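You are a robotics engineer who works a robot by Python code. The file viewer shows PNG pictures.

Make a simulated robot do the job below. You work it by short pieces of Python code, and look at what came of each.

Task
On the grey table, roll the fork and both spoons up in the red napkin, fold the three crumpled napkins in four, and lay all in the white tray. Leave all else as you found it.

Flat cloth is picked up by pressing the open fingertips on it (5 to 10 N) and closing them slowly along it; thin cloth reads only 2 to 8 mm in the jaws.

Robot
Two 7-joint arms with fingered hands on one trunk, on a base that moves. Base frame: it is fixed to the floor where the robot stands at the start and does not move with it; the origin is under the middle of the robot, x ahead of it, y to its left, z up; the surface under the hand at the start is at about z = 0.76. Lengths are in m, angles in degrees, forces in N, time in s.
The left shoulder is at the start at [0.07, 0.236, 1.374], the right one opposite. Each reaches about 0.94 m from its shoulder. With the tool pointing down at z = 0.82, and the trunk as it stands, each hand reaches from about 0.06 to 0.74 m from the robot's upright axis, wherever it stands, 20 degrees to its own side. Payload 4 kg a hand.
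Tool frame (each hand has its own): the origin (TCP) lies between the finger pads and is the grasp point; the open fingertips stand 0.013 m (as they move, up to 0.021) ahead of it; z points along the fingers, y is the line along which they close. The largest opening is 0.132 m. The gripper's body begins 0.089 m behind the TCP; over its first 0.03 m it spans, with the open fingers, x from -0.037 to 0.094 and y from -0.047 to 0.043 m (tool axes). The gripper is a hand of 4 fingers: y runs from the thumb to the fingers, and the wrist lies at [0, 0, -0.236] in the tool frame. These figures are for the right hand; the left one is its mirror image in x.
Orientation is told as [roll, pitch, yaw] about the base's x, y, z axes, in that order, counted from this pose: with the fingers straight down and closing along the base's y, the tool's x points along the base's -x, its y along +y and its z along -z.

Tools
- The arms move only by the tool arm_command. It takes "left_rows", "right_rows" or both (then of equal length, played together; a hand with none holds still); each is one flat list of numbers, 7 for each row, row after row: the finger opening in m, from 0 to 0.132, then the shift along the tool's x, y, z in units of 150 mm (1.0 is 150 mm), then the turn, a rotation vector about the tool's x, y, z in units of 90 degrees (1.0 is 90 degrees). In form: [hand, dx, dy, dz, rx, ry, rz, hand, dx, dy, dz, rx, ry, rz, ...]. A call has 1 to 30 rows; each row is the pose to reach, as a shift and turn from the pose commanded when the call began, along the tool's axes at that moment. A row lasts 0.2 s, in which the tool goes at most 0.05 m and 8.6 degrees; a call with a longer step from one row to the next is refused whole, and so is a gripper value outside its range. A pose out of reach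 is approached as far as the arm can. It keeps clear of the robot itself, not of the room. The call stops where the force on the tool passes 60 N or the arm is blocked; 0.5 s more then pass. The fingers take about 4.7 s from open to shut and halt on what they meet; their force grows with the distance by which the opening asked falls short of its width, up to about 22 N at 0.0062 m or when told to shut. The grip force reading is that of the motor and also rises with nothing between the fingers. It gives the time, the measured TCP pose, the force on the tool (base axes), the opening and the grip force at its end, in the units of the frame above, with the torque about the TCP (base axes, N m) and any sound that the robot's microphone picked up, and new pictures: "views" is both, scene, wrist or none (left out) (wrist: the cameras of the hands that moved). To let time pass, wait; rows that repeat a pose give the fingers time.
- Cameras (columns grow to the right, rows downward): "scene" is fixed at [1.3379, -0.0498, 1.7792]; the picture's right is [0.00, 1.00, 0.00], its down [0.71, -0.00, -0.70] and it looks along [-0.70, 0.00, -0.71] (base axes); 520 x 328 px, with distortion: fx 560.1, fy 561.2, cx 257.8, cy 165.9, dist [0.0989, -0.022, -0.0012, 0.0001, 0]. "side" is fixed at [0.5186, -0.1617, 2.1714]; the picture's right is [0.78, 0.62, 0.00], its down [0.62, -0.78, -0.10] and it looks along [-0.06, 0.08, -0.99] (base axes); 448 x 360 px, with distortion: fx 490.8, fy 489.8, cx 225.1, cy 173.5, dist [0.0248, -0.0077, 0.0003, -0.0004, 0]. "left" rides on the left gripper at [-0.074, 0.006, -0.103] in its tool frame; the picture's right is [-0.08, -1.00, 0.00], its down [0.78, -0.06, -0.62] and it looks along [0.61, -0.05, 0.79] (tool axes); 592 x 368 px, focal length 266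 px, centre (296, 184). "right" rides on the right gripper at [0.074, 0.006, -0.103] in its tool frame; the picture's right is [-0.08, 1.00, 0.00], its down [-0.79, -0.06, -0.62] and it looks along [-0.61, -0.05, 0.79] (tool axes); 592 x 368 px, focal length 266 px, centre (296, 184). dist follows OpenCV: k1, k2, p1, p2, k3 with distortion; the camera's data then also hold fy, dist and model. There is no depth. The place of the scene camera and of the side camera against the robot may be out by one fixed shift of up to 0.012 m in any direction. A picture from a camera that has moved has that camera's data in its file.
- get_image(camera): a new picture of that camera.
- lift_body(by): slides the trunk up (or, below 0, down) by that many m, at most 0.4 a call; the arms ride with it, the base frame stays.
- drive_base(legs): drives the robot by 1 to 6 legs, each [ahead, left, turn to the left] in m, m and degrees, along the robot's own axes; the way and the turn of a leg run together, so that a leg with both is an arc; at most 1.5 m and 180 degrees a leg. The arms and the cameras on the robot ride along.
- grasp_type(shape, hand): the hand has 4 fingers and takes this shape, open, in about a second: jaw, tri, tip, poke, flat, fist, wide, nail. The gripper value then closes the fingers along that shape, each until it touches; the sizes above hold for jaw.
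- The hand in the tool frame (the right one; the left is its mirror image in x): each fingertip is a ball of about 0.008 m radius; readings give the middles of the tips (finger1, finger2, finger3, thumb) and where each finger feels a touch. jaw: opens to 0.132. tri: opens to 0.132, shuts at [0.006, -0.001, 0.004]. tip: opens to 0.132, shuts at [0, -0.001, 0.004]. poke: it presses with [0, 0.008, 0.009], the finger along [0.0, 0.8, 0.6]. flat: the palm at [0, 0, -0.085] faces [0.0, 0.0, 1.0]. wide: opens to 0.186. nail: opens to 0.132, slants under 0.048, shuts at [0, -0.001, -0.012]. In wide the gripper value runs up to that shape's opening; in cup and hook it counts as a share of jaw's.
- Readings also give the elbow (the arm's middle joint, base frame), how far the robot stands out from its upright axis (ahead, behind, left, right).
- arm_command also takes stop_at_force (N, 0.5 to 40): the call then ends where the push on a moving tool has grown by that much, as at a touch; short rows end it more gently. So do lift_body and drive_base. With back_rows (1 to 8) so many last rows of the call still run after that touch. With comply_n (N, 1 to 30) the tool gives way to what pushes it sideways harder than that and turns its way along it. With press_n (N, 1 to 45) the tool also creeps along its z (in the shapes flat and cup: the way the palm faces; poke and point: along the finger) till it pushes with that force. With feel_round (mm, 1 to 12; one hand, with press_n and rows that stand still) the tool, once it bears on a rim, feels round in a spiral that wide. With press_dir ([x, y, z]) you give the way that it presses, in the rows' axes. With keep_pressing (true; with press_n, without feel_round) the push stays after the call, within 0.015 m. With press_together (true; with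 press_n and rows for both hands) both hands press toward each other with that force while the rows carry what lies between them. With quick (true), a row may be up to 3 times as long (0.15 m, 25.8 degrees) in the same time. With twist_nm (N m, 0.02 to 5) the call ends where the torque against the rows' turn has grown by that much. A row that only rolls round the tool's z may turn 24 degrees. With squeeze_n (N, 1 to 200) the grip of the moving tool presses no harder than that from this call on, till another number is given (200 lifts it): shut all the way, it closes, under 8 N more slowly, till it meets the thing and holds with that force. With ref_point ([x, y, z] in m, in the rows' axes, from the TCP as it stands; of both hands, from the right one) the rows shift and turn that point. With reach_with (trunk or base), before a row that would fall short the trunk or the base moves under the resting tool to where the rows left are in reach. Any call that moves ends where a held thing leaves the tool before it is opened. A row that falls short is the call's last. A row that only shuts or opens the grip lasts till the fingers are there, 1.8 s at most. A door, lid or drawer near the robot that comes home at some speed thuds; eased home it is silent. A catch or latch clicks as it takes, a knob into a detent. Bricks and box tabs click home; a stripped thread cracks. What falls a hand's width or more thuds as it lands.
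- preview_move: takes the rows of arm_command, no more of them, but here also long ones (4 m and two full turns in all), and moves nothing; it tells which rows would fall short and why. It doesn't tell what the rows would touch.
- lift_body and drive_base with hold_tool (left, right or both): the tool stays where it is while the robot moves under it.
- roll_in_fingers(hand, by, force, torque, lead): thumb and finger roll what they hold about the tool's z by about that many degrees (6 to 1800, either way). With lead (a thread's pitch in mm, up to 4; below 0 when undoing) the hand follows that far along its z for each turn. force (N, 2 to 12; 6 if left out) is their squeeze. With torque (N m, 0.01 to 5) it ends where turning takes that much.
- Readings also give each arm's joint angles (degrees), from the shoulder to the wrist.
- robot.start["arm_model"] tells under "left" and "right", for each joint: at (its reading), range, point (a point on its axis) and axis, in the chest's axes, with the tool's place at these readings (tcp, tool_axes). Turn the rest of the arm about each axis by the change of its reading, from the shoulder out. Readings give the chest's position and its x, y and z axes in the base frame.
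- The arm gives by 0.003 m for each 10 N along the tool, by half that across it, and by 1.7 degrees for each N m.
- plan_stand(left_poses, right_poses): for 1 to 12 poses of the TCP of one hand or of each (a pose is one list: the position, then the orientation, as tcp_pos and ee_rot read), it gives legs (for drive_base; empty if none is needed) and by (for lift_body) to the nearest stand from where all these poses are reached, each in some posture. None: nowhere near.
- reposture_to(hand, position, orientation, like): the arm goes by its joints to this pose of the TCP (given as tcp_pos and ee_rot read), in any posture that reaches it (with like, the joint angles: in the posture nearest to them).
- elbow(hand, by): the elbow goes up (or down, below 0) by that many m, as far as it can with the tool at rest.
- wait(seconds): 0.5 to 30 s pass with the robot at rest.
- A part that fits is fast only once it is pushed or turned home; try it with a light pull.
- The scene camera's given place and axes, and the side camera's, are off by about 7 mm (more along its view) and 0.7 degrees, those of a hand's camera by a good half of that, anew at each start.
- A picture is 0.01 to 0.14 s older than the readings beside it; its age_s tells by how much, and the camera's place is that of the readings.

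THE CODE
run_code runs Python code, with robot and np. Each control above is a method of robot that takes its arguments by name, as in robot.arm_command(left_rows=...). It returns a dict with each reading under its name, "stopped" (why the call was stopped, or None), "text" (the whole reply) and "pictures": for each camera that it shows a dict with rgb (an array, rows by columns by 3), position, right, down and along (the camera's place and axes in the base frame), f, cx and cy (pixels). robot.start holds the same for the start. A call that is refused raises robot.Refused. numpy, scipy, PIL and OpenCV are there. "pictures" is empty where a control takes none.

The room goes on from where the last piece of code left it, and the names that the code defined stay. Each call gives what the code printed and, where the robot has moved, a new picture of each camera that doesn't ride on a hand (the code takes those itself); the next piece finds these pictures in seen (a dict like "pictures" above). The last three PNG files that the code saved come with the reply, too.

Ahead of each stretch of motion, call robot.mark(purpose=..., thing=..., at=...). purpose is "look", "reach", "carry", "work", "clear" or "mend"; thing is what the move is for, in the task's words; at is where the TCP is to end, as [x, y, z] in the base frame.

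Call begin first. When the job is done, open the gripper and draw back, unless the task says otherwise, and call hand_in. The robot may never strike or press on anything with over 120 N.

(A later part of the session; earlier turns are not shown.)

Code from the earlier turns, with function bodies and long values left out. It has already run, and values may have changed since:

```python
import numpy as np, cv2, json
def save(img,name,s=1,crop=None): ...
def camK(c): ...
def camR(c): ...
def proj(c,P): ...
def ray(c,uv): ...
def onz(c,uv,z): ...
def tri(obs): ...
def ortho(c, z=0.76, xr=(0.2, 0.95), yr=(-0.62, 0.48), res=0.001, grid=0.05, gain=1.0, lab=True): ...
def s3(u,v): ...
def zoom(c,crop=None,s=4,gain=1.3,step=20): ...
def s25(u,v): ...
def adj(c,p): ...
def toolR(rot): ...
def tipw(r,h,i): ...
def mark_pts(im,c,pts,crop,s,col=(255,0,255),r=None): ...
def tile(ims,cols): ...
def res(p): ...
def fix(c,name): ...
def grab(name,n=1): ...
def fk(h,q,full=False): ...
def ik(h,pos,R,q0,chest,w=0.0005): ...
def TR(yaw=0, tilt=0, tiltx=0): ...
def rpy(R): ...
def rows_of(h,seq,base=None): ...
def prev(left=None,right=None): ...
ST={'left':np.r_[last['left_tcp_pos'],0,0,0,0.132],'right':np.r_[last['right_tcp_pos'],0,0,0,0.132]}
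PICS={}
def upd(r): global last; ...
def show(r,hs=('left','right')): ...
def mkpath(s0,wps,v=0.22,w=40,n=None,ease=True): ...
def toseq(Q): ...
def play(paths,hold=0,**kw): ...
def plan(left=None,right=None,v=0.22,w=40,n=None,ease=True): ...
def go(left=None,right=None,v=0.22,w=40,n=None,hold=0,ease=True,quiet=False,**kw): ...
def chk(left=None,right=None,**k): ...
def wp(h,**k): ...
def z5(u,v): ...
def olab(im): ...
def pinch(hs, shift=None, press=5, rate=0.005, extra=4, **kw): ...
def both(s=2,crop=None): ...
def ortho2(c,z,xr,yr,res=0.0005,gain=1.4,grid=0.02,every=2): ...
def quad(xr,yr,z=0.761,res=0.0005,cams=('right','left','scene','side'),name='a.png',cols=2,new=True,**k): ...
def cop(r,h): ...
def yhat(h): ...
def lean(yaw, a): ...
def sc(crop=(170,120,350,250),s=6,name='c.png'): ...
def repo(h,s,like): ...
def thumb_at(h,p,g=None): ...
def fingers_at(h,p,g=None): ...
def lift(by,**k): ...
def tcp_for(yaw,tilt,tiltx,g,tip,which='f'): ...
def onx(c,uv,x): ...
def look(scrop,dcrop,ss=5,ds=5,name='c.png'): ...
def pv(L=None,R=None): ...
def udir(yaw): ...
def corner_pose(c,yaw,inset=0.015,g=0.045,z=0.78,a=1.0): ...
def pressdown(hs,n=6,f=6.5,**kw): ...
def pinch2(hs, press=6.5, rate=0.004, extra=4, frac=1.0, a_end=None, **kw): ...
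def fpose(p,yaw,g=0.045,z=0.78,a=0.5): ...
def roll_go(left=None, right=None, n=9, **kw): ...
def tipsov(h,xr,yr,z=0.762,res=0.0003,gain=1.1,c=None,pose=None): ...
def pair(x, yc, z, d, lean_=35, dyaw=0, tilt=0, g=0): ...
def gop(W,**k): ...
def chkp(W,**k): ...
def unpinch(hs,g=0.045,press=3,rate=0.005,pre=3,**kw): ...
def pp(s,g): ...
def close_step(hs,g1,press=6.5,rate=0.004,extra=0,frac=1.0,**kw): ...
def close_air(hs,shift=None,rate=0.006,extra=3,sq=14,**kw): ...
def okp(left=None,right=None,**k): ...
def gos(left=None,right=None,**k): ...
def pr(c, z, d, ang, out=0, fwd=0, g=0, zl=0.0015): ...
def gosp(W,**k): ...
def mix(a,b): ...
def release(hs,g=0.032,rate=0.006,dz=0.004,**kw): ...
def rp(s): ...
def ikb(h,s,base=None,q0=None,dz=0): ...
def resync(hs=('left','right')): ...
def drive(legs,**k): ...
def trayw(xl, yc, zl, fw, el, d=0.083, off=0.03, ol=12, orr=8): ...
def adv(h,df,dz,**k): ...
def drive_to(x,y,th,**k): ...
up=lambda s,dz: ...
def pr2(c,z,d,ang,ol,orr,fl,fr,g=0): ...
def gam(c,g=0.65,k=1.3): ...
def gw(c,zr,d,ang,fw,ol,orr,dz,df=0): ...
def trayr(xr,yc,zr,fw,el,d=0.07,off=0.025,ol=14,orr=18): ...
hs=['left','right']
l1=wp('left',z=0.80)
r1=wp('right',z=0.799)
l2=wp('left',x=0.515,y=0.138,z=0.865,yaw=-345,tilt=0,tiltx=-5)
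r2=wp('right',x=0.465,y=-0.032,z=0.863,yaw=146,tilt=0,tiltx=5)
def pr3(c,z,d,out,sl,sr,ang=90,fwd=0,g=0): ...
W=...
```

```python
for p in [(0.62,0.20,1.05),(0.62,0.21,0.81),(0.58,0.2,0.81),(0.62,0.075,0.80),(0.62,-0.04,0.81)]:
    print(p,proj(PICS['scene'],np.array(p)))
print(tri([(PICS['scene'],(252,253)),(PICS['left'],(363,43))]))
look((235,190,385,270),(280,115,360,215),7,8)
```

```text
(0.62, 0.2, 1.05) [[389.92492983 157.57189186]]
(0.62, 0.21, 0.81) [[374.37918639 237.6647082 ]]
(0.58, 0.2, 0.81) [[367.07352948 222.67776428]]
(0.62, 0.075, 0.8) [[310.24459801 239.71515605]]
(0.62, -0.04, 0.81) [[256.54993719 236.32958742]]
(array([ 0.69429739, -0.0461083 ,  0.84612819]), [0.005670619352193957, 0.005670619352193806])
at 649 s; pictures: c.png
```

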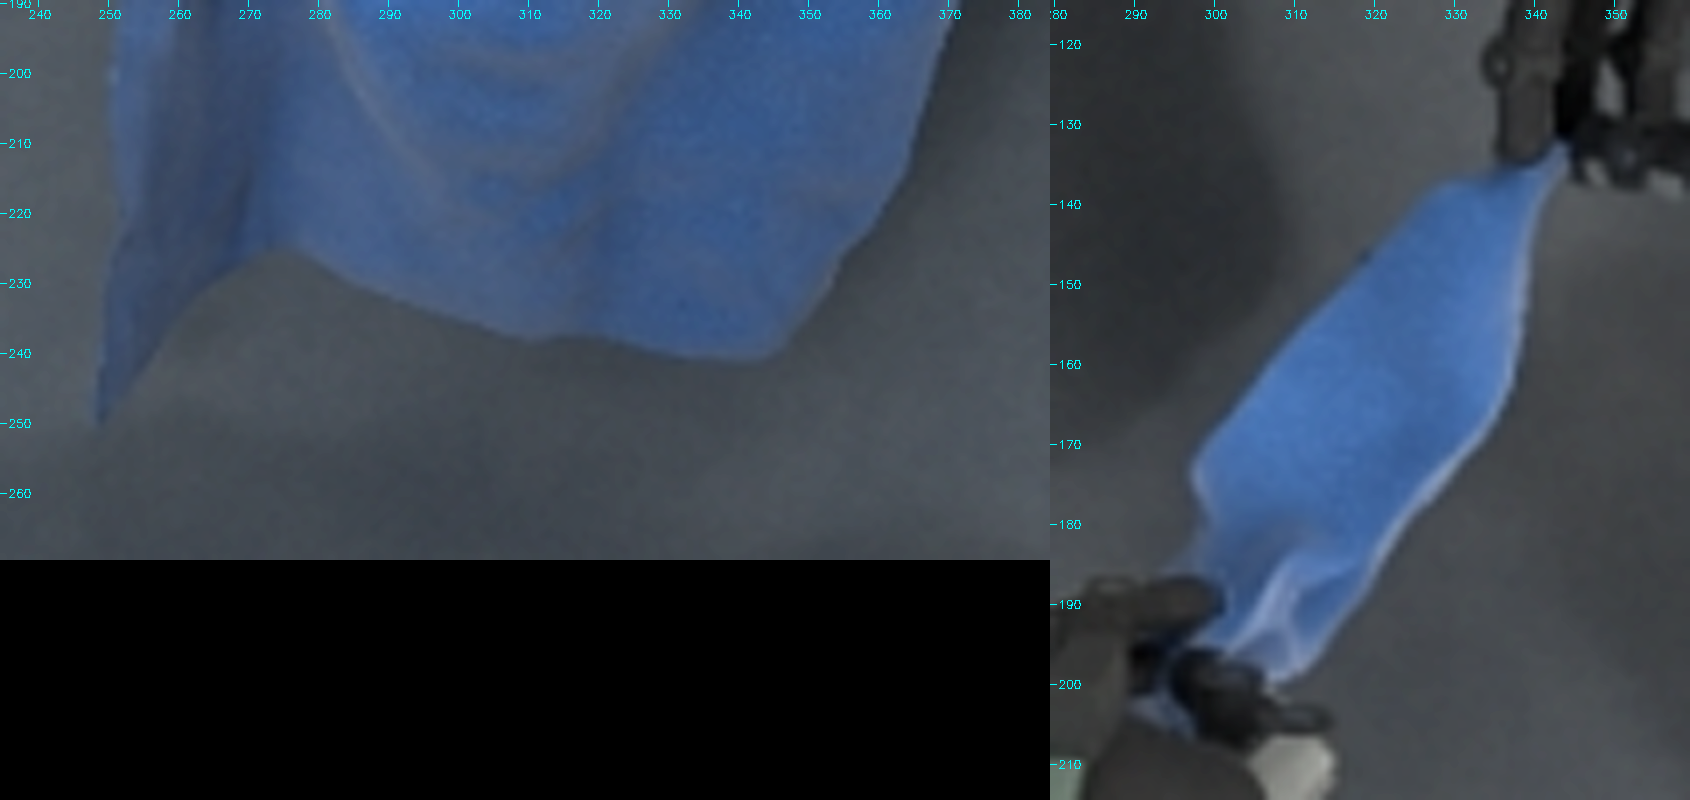

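```python
robot.mark(purpose='work',thing='blue napkin (spread and lay flat)',at=[0.70,0.18,1.06])
W=[pr3((0.695,0.08),1.06,0.204,26,38,14)]
gosp(W,v=0.06)
PICS['left']=grab('left');PICS['right']=grab('right'); both(2)
look((230,150,410,310),(300,125,390,245),6,7)
```

```text
t 651.7 stopped: None
  left [0.6947, 0.1811, 1.0611] [-16.6, 20.6, 48.8] F [-0.6, -1.7, 0.4] w 0.0019 gf 11.5 q [108.5, 51.9, -109.6, 80.6, -70.5, 33.3, -88.6]
  right [0.6942, -0.022, 1.0598] [-6.9, -25.1, 105.5] F [0.3, 0.9, 0.0] w 0.0 gf 11.8 q [98.1, 5.6, -94.6, 60.1, -69.3, 25.1, -49.5]
   {"left joints allow a turn about the tool's z of": [100.0, -260.0], "right joints allow a turn about the tool's z of": [230.0, -170.0]}
at 652 s; pictures: scene, side, a.png, c.png
```

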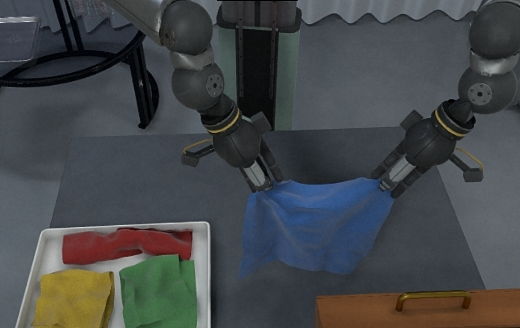

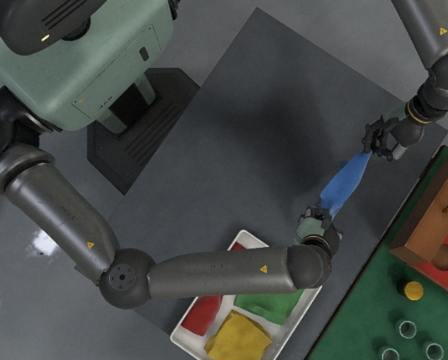

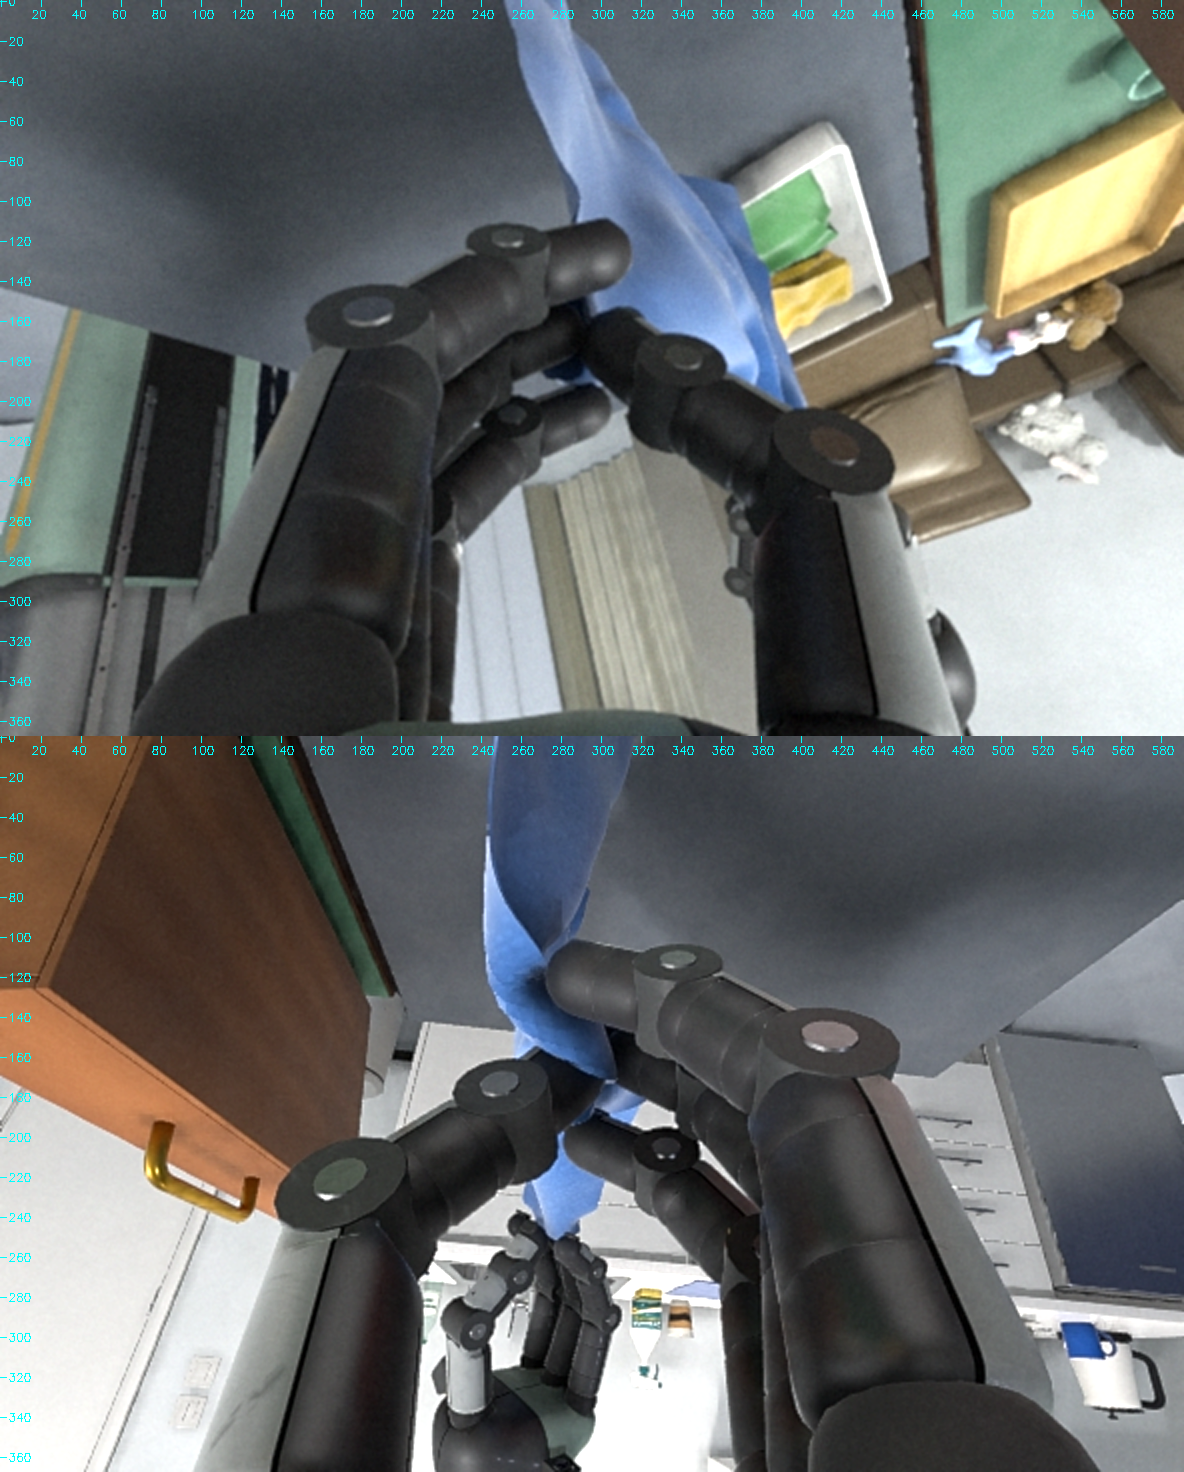

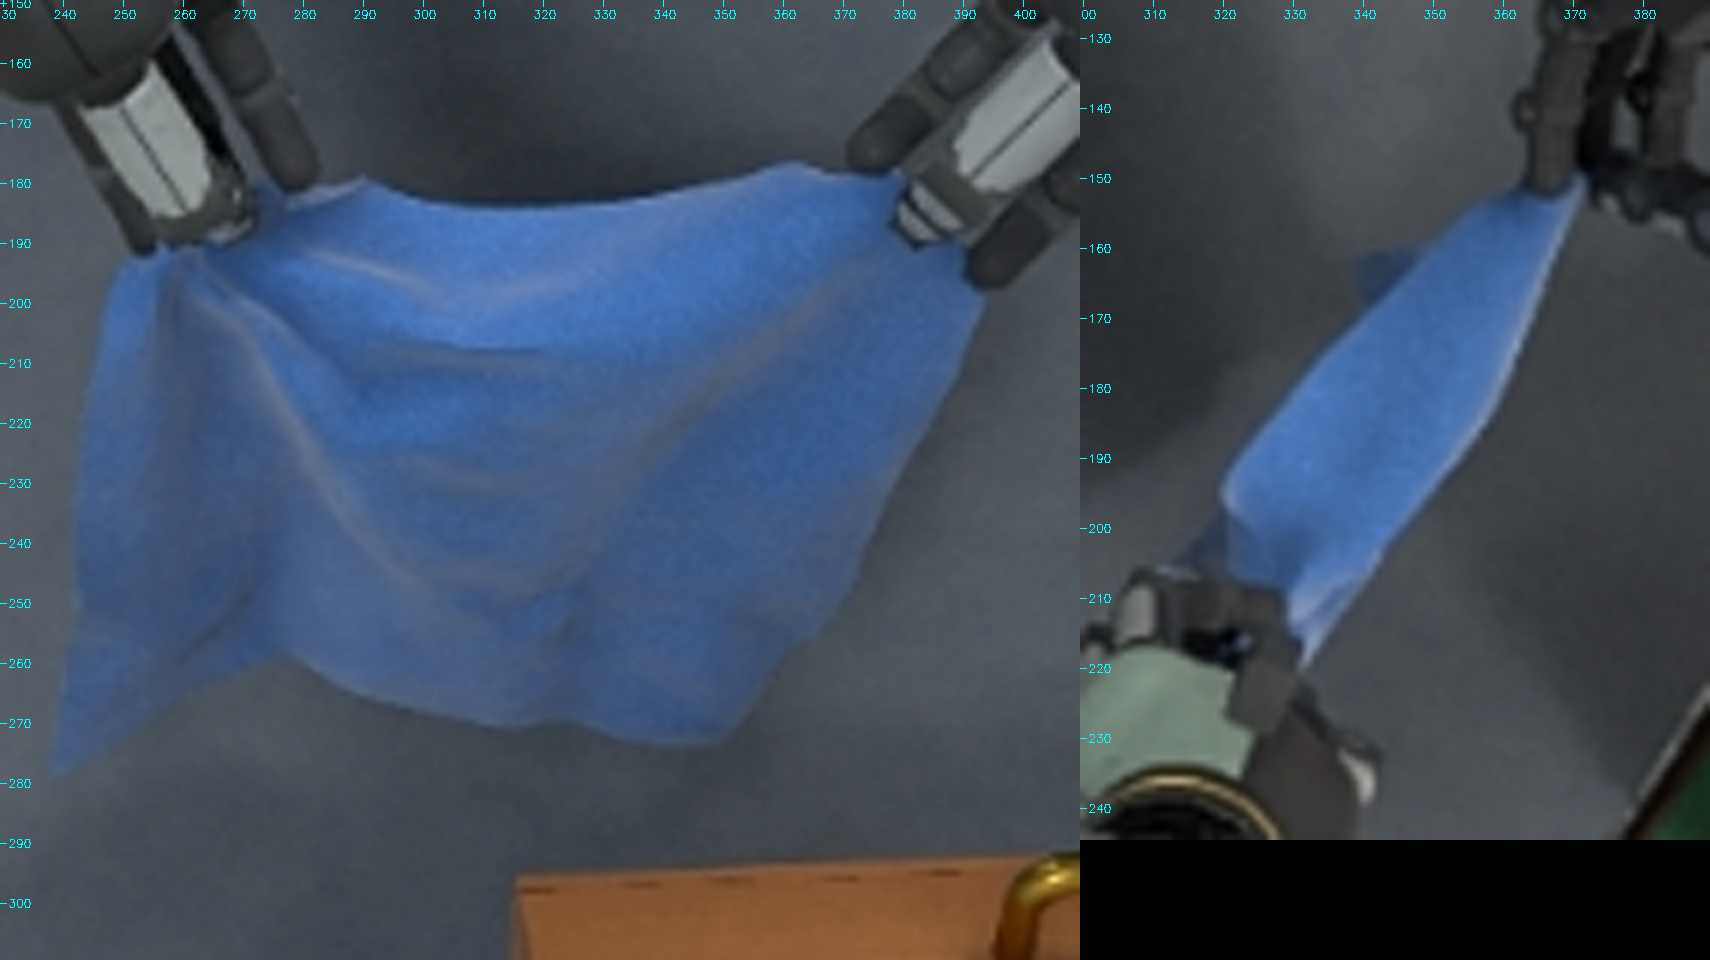

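```python
PICS['left']=grab('left');PICS['right']=grab('right')
look((230,150,410,310),(300,125,390,245),6,7)
for z in (0.78,0.80,0.82): print(z,'ear',onz(PICS['side'],(338,161),z)[0], 'foldbottom',onz(PICS['scene'],(350,273),z)[0],'rc',onz(PICS['scene'],(238,279),z)[0],'mid',onz(PICS['scene'],(315,271),z)[0],'kink',onz(PICS['scene'],(278,259),z)[0])
print(tri([(PICS['scene'],(238,279)),(PICS['left'],(366,91))]))
both(2,(200,0,420,200))
```

```text
0.78 ear [0.66955025 0.17255791 0.78      ] foldbottom [0.68877153 0.15442295 0.78      ] rc [ 0.7061167  -0.07742858  0.78      ] mid [0.68503849 0.08224868 0.78      ] kink [0.65627089 0.00591177 0.78      ]
0.8 ear [0.66739189 0.16777611 0.8       ] foldbottom [0.70196776 0.15039744 0.8       ] rc [ 0.71896301 -0.07677667  0.8       ] mid [0.69831003 0.07967923 0.8       ] kink [0.67012279 0.00488235 0.8       ]
0.82 ear [0.66523353 0.1629943  0.82      ] foldbottom [0.71516399 0.14637194 0.82      ] rc [ 0.73180931 -0.07612476  0.82      ] mid [0.71158157 0.07710978 0.82      ] kink [0.68397469 0.00385294 0.82      ]
(array([ 0.74177822, -0.07349999,  0.82681658]), [0.0052442974322259375, 0.005244297432226118])
at 652 s; pictures: c.png, a.png
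```

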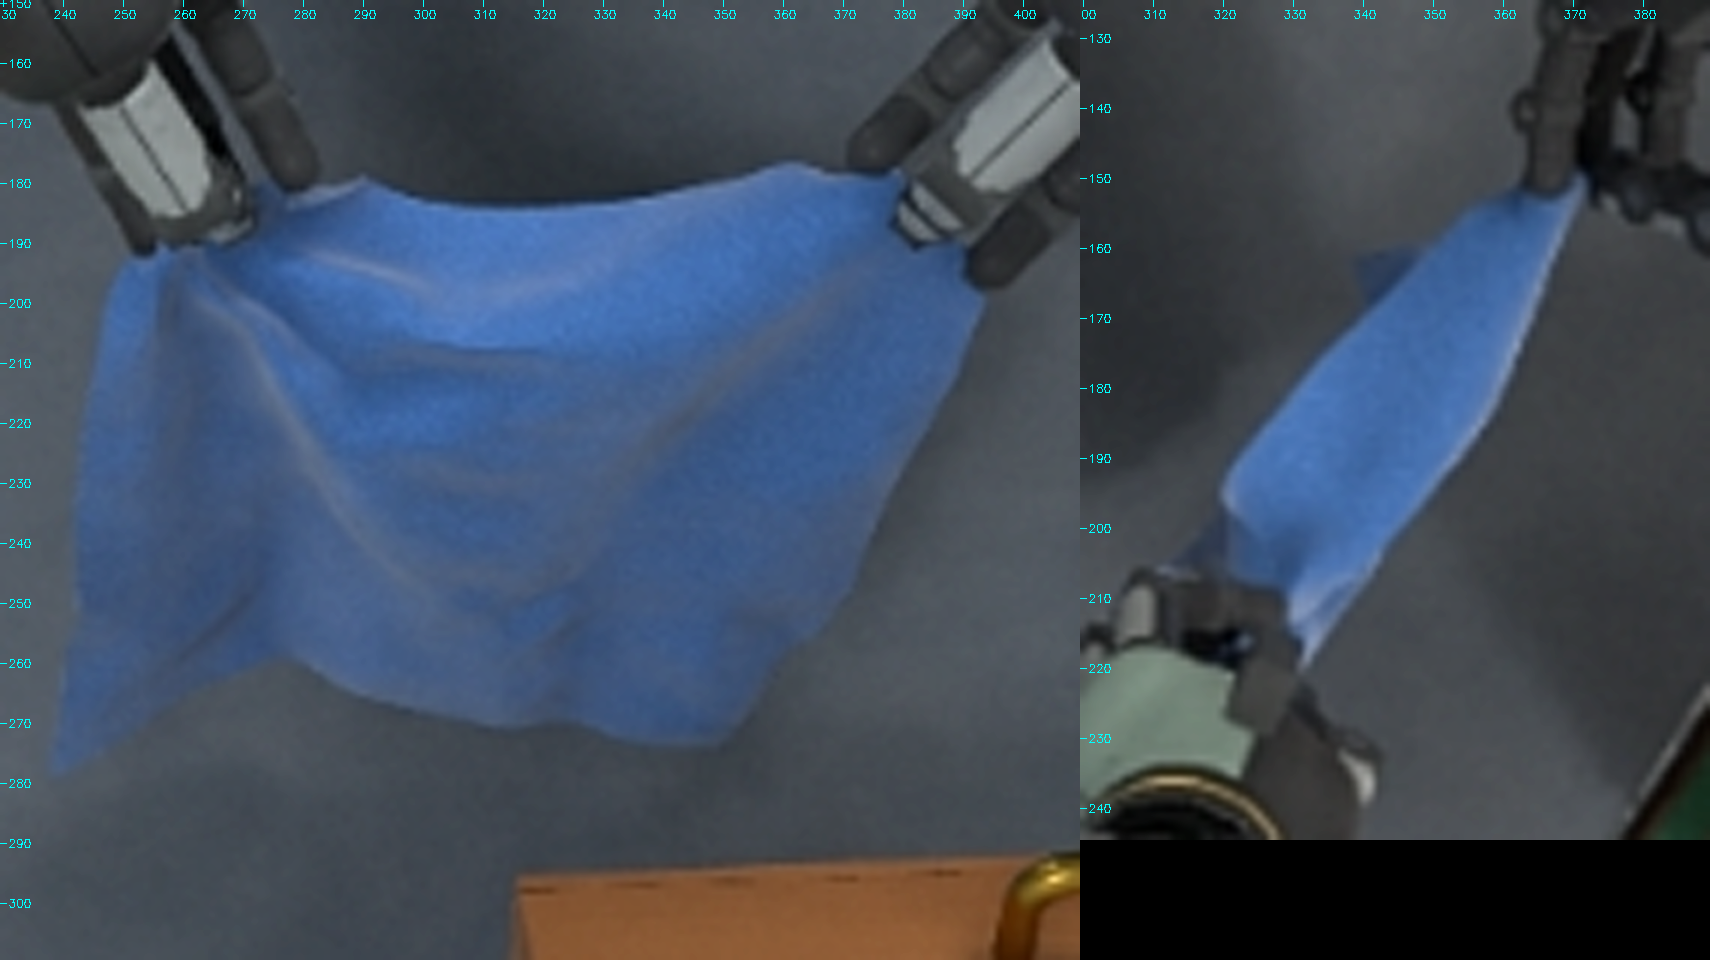

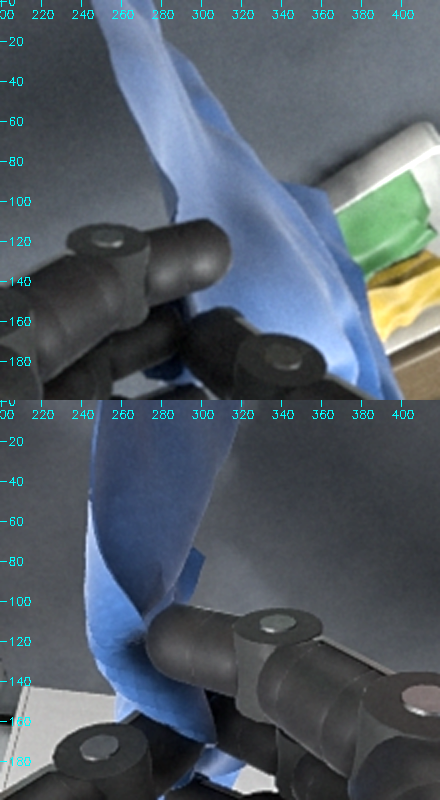

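```python
print(tri([(PICS['side'],(338,161)),(PICS['right'],(302,80))]))
print(tri([(PICS['scene'],(350,273)),(PICS['right'],(293,74))]))
save(zoom(PICS['right'],(240,30,340,130),8,1.3,10),'a.png')
```

```text
(array([0.67278787, 0.17338136, 0.78116009]), [0.003486197808871256, 0.0034861978088712676])
(array([0.69405152, 0.1538289 , 0.7919938 ]), [0.0026923869719583477, 0.0026923869719584358])
at 652 s; pictures: a.png
```

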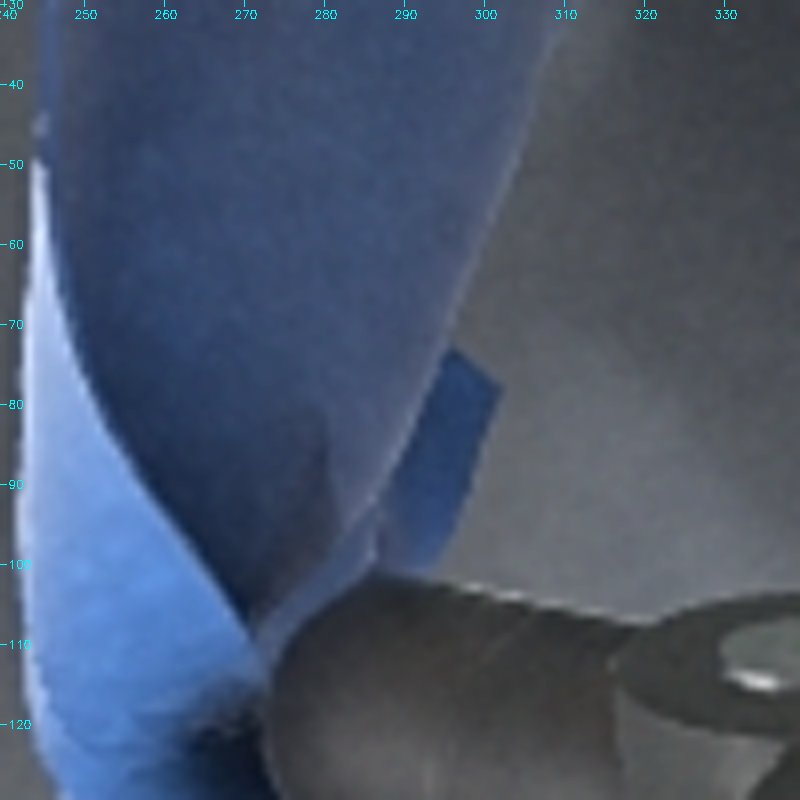

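```python
robot.mark(purpose='work',thing='blue napkin (lay flat)',at=[0.63,0.15,1.01])
W=[pr3((0.702,0.088),1.044,0.204,26,38,14),pr3((0.695,0.083),1.031,0.204,26,38,14),pr3((0.660,0.056),1.027,0.205,26,36,13),pr3((0.630,0.048),1.012,0.205,25,34,12)]
gosp(W,v=0.07)
PICS['left']=grab('left');PICS['right']=grab('right'); both(2)
look((210,140,390,300),(270,105,370,235),6,7)
```

```text
t 654.8 stopped: None
  left [0.6302, 0.1498, 1.0122] [-14.7, 20.6, 53.4] F [-0.1, -1.8, 0.4] w 0.0019 gf 11.9 q [102.4, 59.6, -105.4, 100.2, -65.0, 22.0, -73.3]
  right [0.6296, -0.0546, 1.0121] [-5.3, -24.8, 103.3] F [0.0, 1.2, 0.4] w 0.0 gf 11.6 q [91.7, 18.2, -91.0, 82.9, -67.7, 14.5, -40.4]
   {"left joints allow a turn about the tool's z of": [100.0, -250.0], "right joints allow a turn about the tool's z of": [220.0, -160.0]}
at 656 s; pictures: scene, side, a.png, c.png
```

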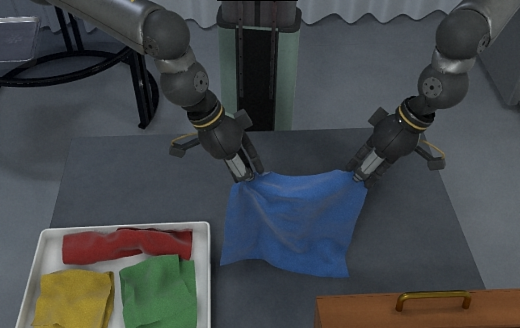

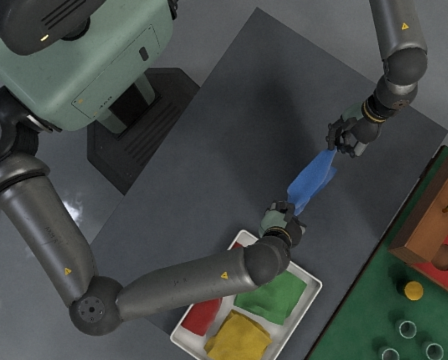

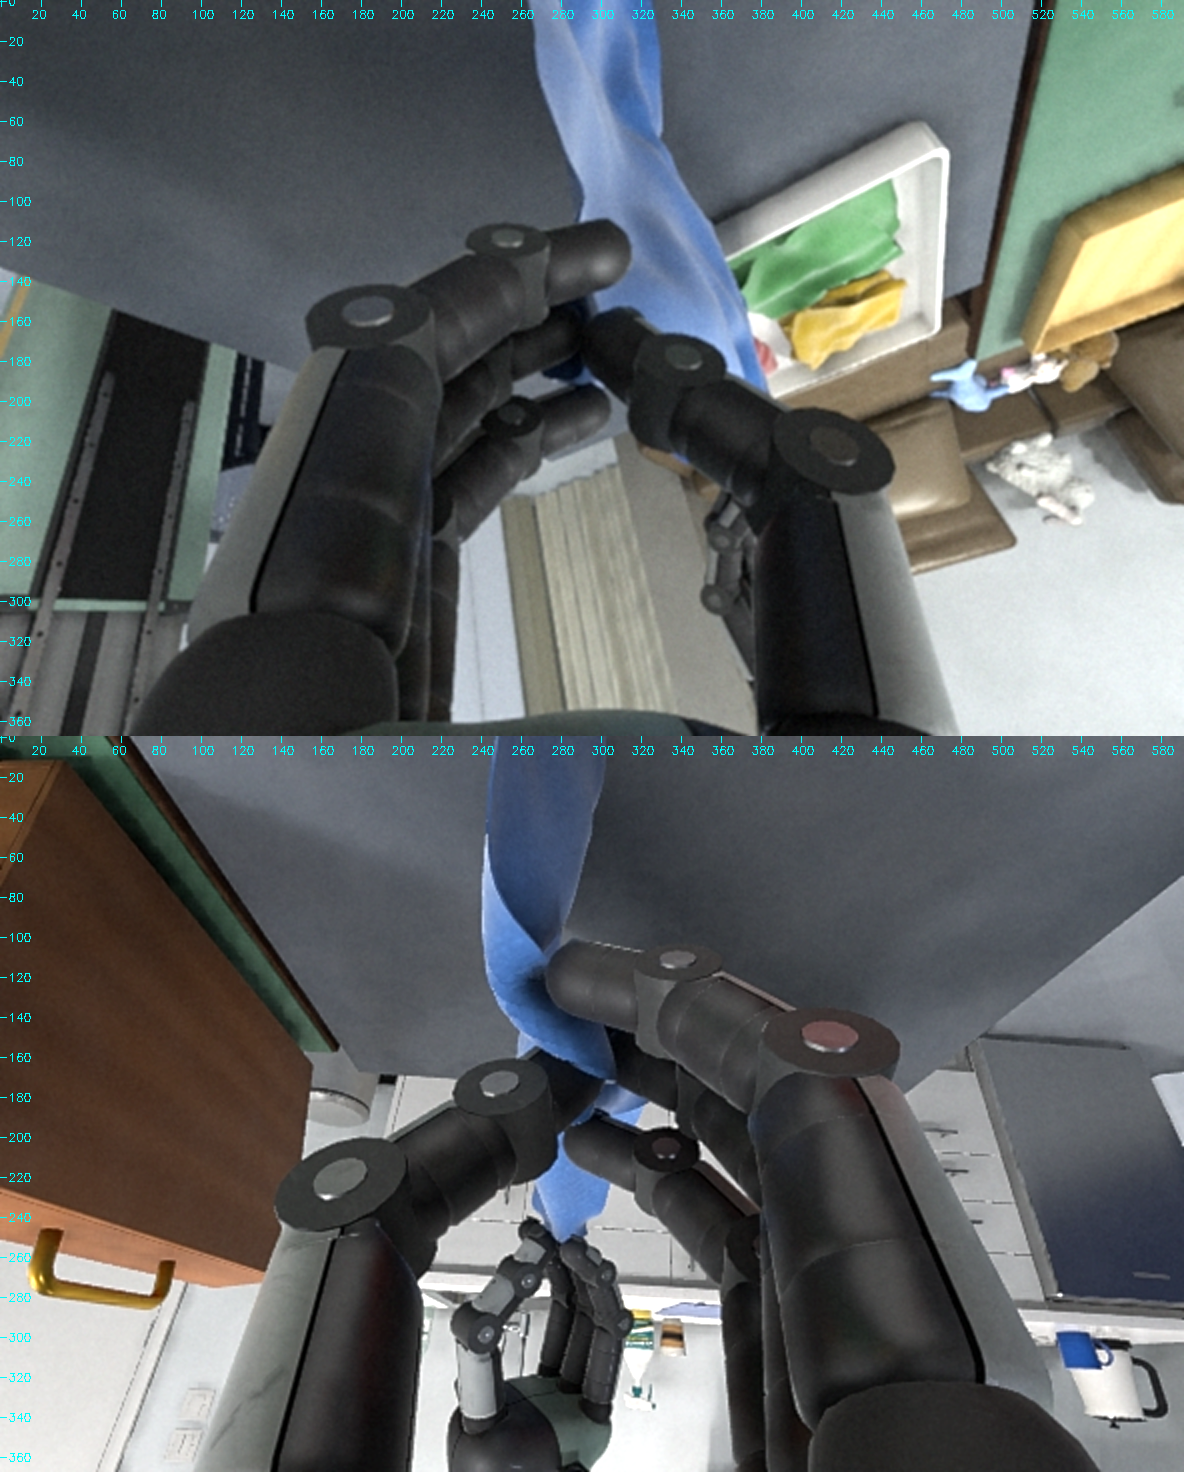

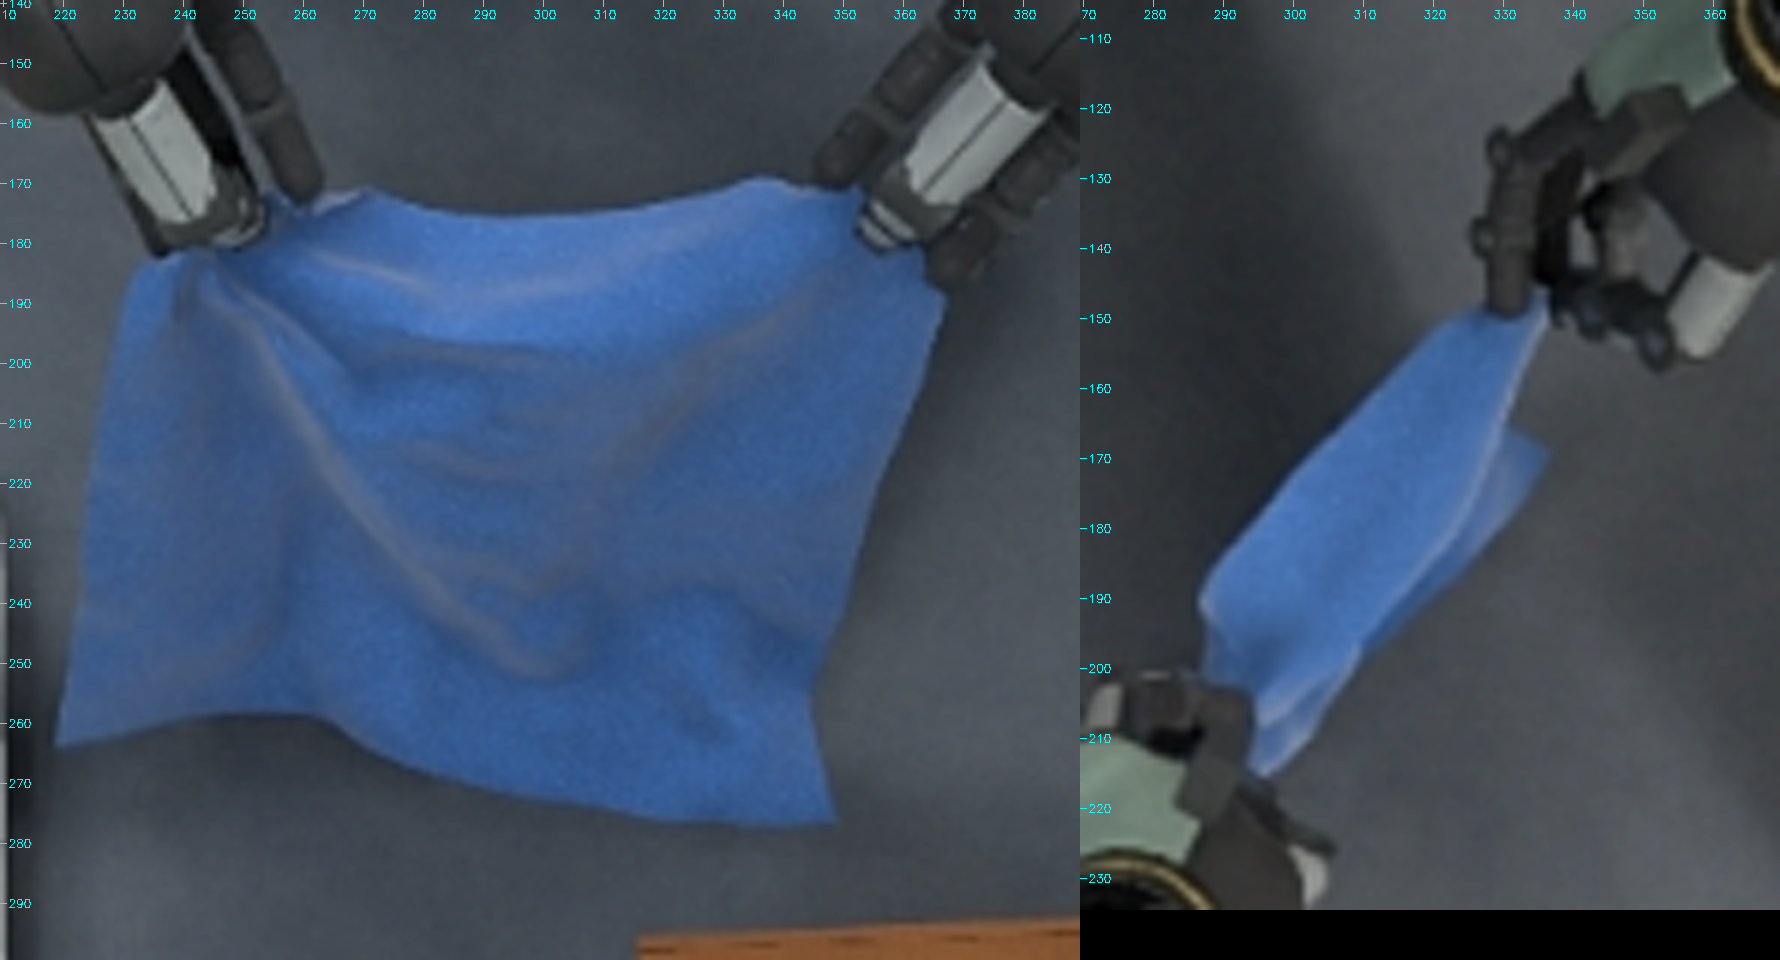

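```python
robot.mark(purpose='work',thing='blue napkin (lay flat)',at=[0.40,0.15,0.785])
W=[pr3((0.60,0.049),0.990,0.205,24,32,12,ang=91),pr3((0.535,0.049),0.922,0.206,18,30,14,ang=93),pr3((0.462,0.049),0.842,0.207,10,30,20,ang=95),pr3((0.410,0.048),0.784,0.208,4,32,26,ang=96)]
gosp(W,v=0.12)
quad((0.32,0.72),(-0.16,0.26),res=0.0005)
```

```text
t 660.2 stopped: None
  left [0.3995, 0.1534, 0.7859] [-2.2, 3.0, 64.2] F [-0.2, -1.6, 0.3] w 0.0019 gf 11.6 q [78.1, 55.6, -121.4, 127.7, -54.9, -29.1, -46.2]
  right [0.4209, -0.0558, 0.7833] [-1.5, -3.5, 121.7] F [-0.1, 1.2, 0.5] w 0.0 gf 11.9 q [75.4, 7.7, -111.1, 102.3, -66.4, -18.5, -34.9]
   {"left joints allow a turn about the tool's z of": [130.0, -220.0], "right joints allow a turn about the tool's z of": [210.0, -150.0]}
at 660 s; pictures: scene, side, a.png
```

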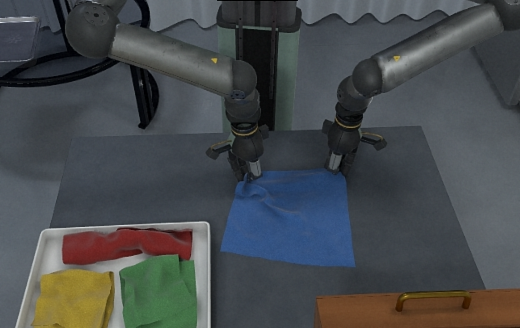

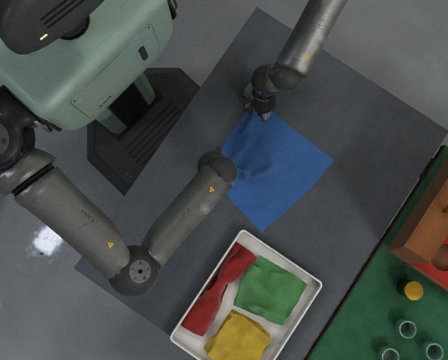

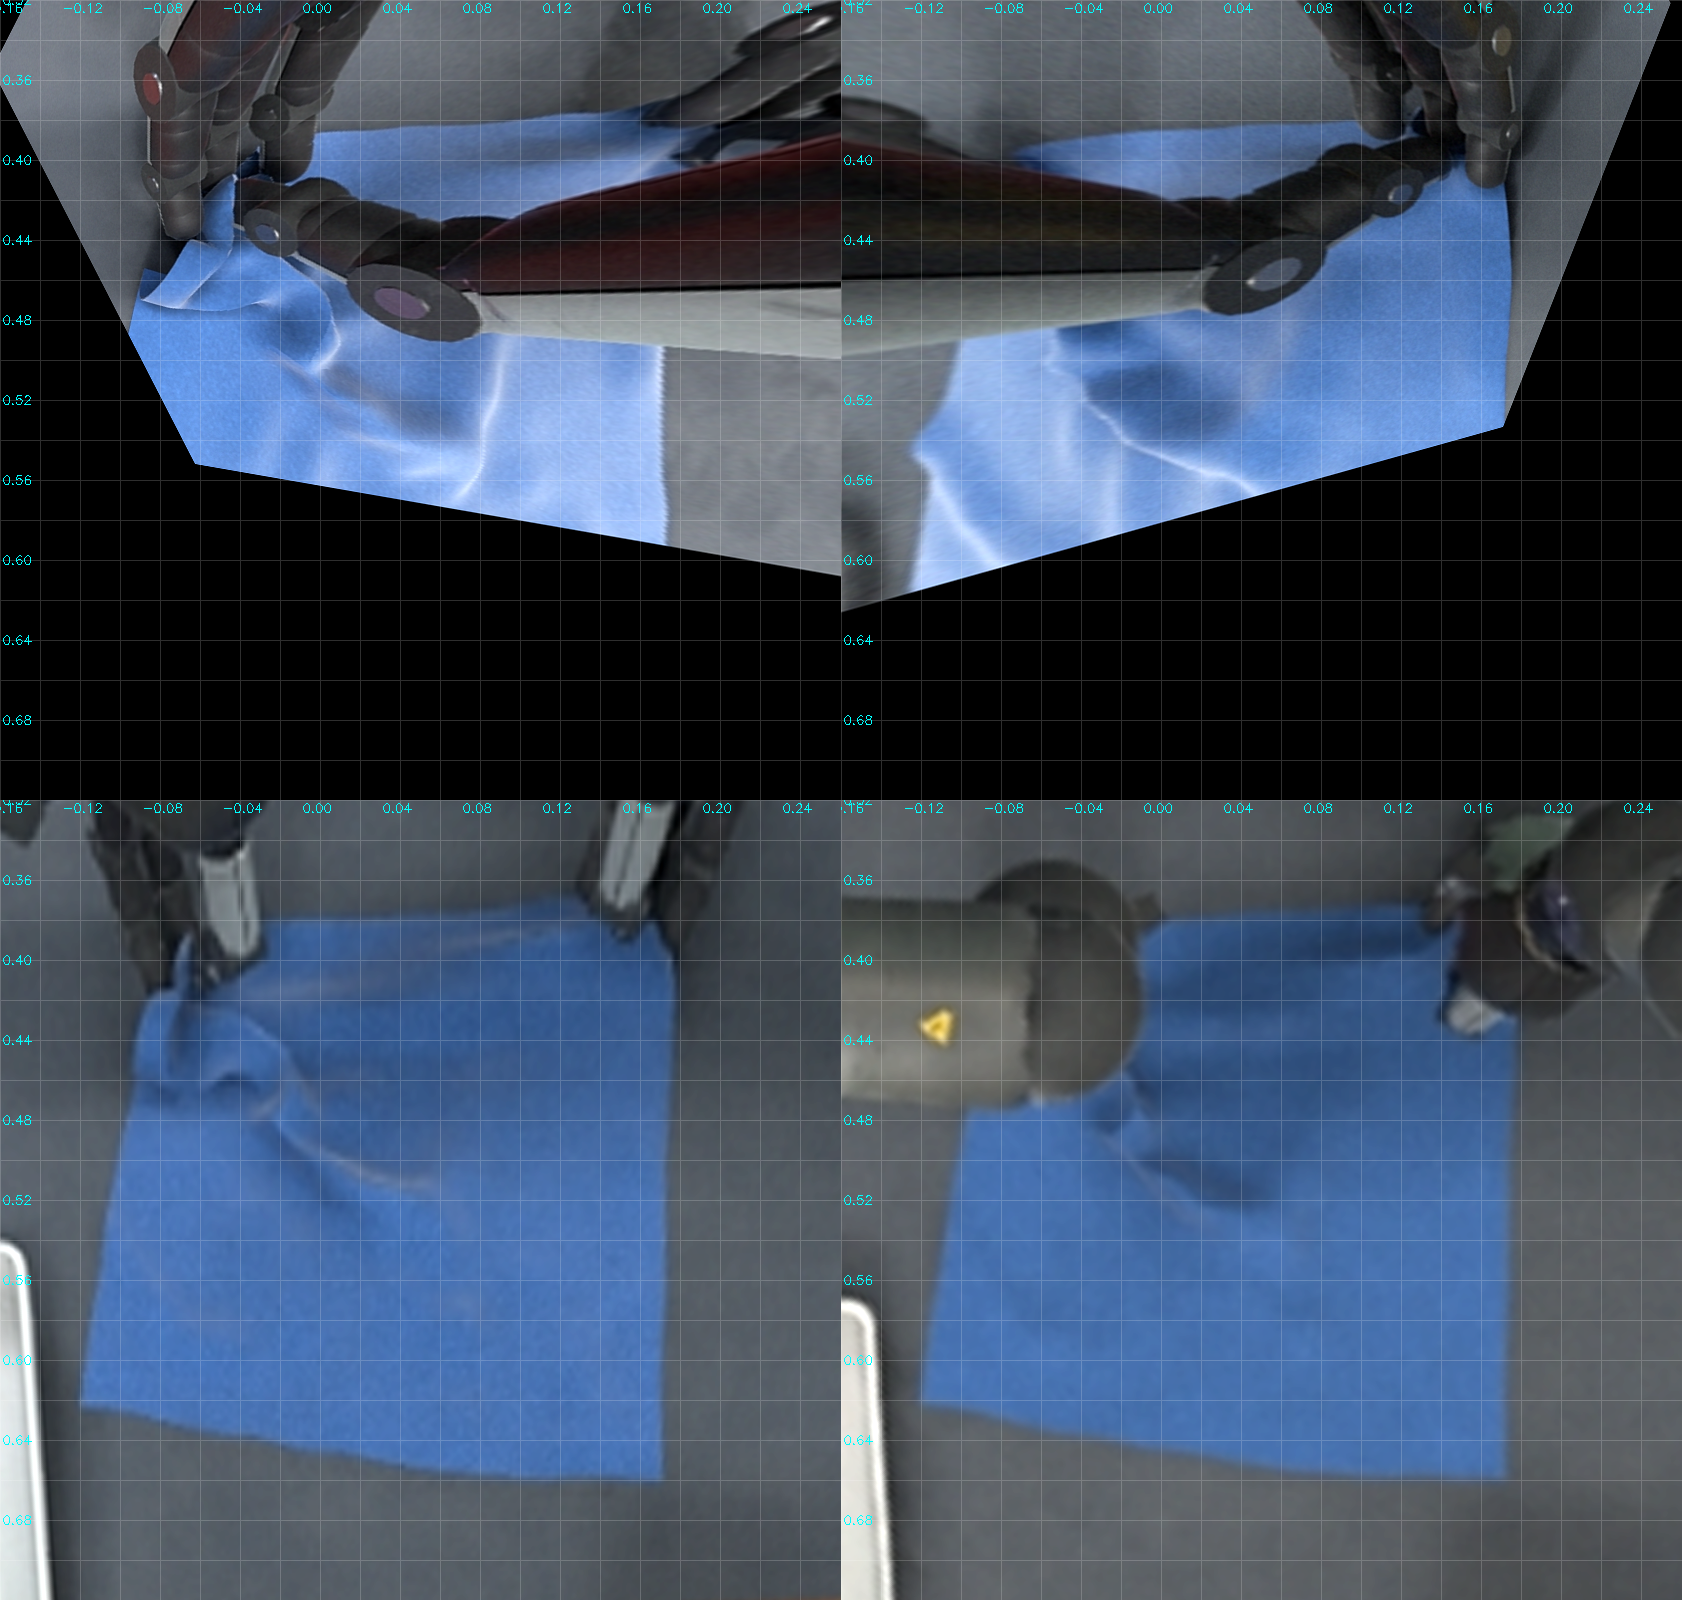

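```python
robot.mark(purpose='work',thing='blue napkin (draw flat)',at=[0.379,-0.046,0.781])
l=wp('left',x=0.398,y=0.163,z=0.783); r=wp('right',x=0.379,y=-0.046,z=0.781)
gos([l],[r],v=0.06)
quad((0.30,0.70),(-0.16,0.26),res=0.0005)
```

```text
t 661.9 stopped: None
  left [0.3981, 0.1625, 0.7826] [-2.0, 3.5, 63.8] F [-0.3, -1.5, 0.5] w 0.0019 gf 12.3 q [77.9, 57.7, -121.6, 127.3, -53.8, -28.3, -49.3]
  right [0.3797, -0.0458, 0.7815] [-1.8, -3.2, 122.2] F [0.1, 1.3, 0.3] w 0.0 gf 12.4 q [74.1, 5.5, -112.5, 107.4, -67.5, -22.5, -28.3]
   {"left joints allow a turn about the tool's z of": [120.0, -220.0], "right joints allow a turn about the tool's z of": [200.0, -160.0]}
at 662 s; pictures: scene, side, a.png
```

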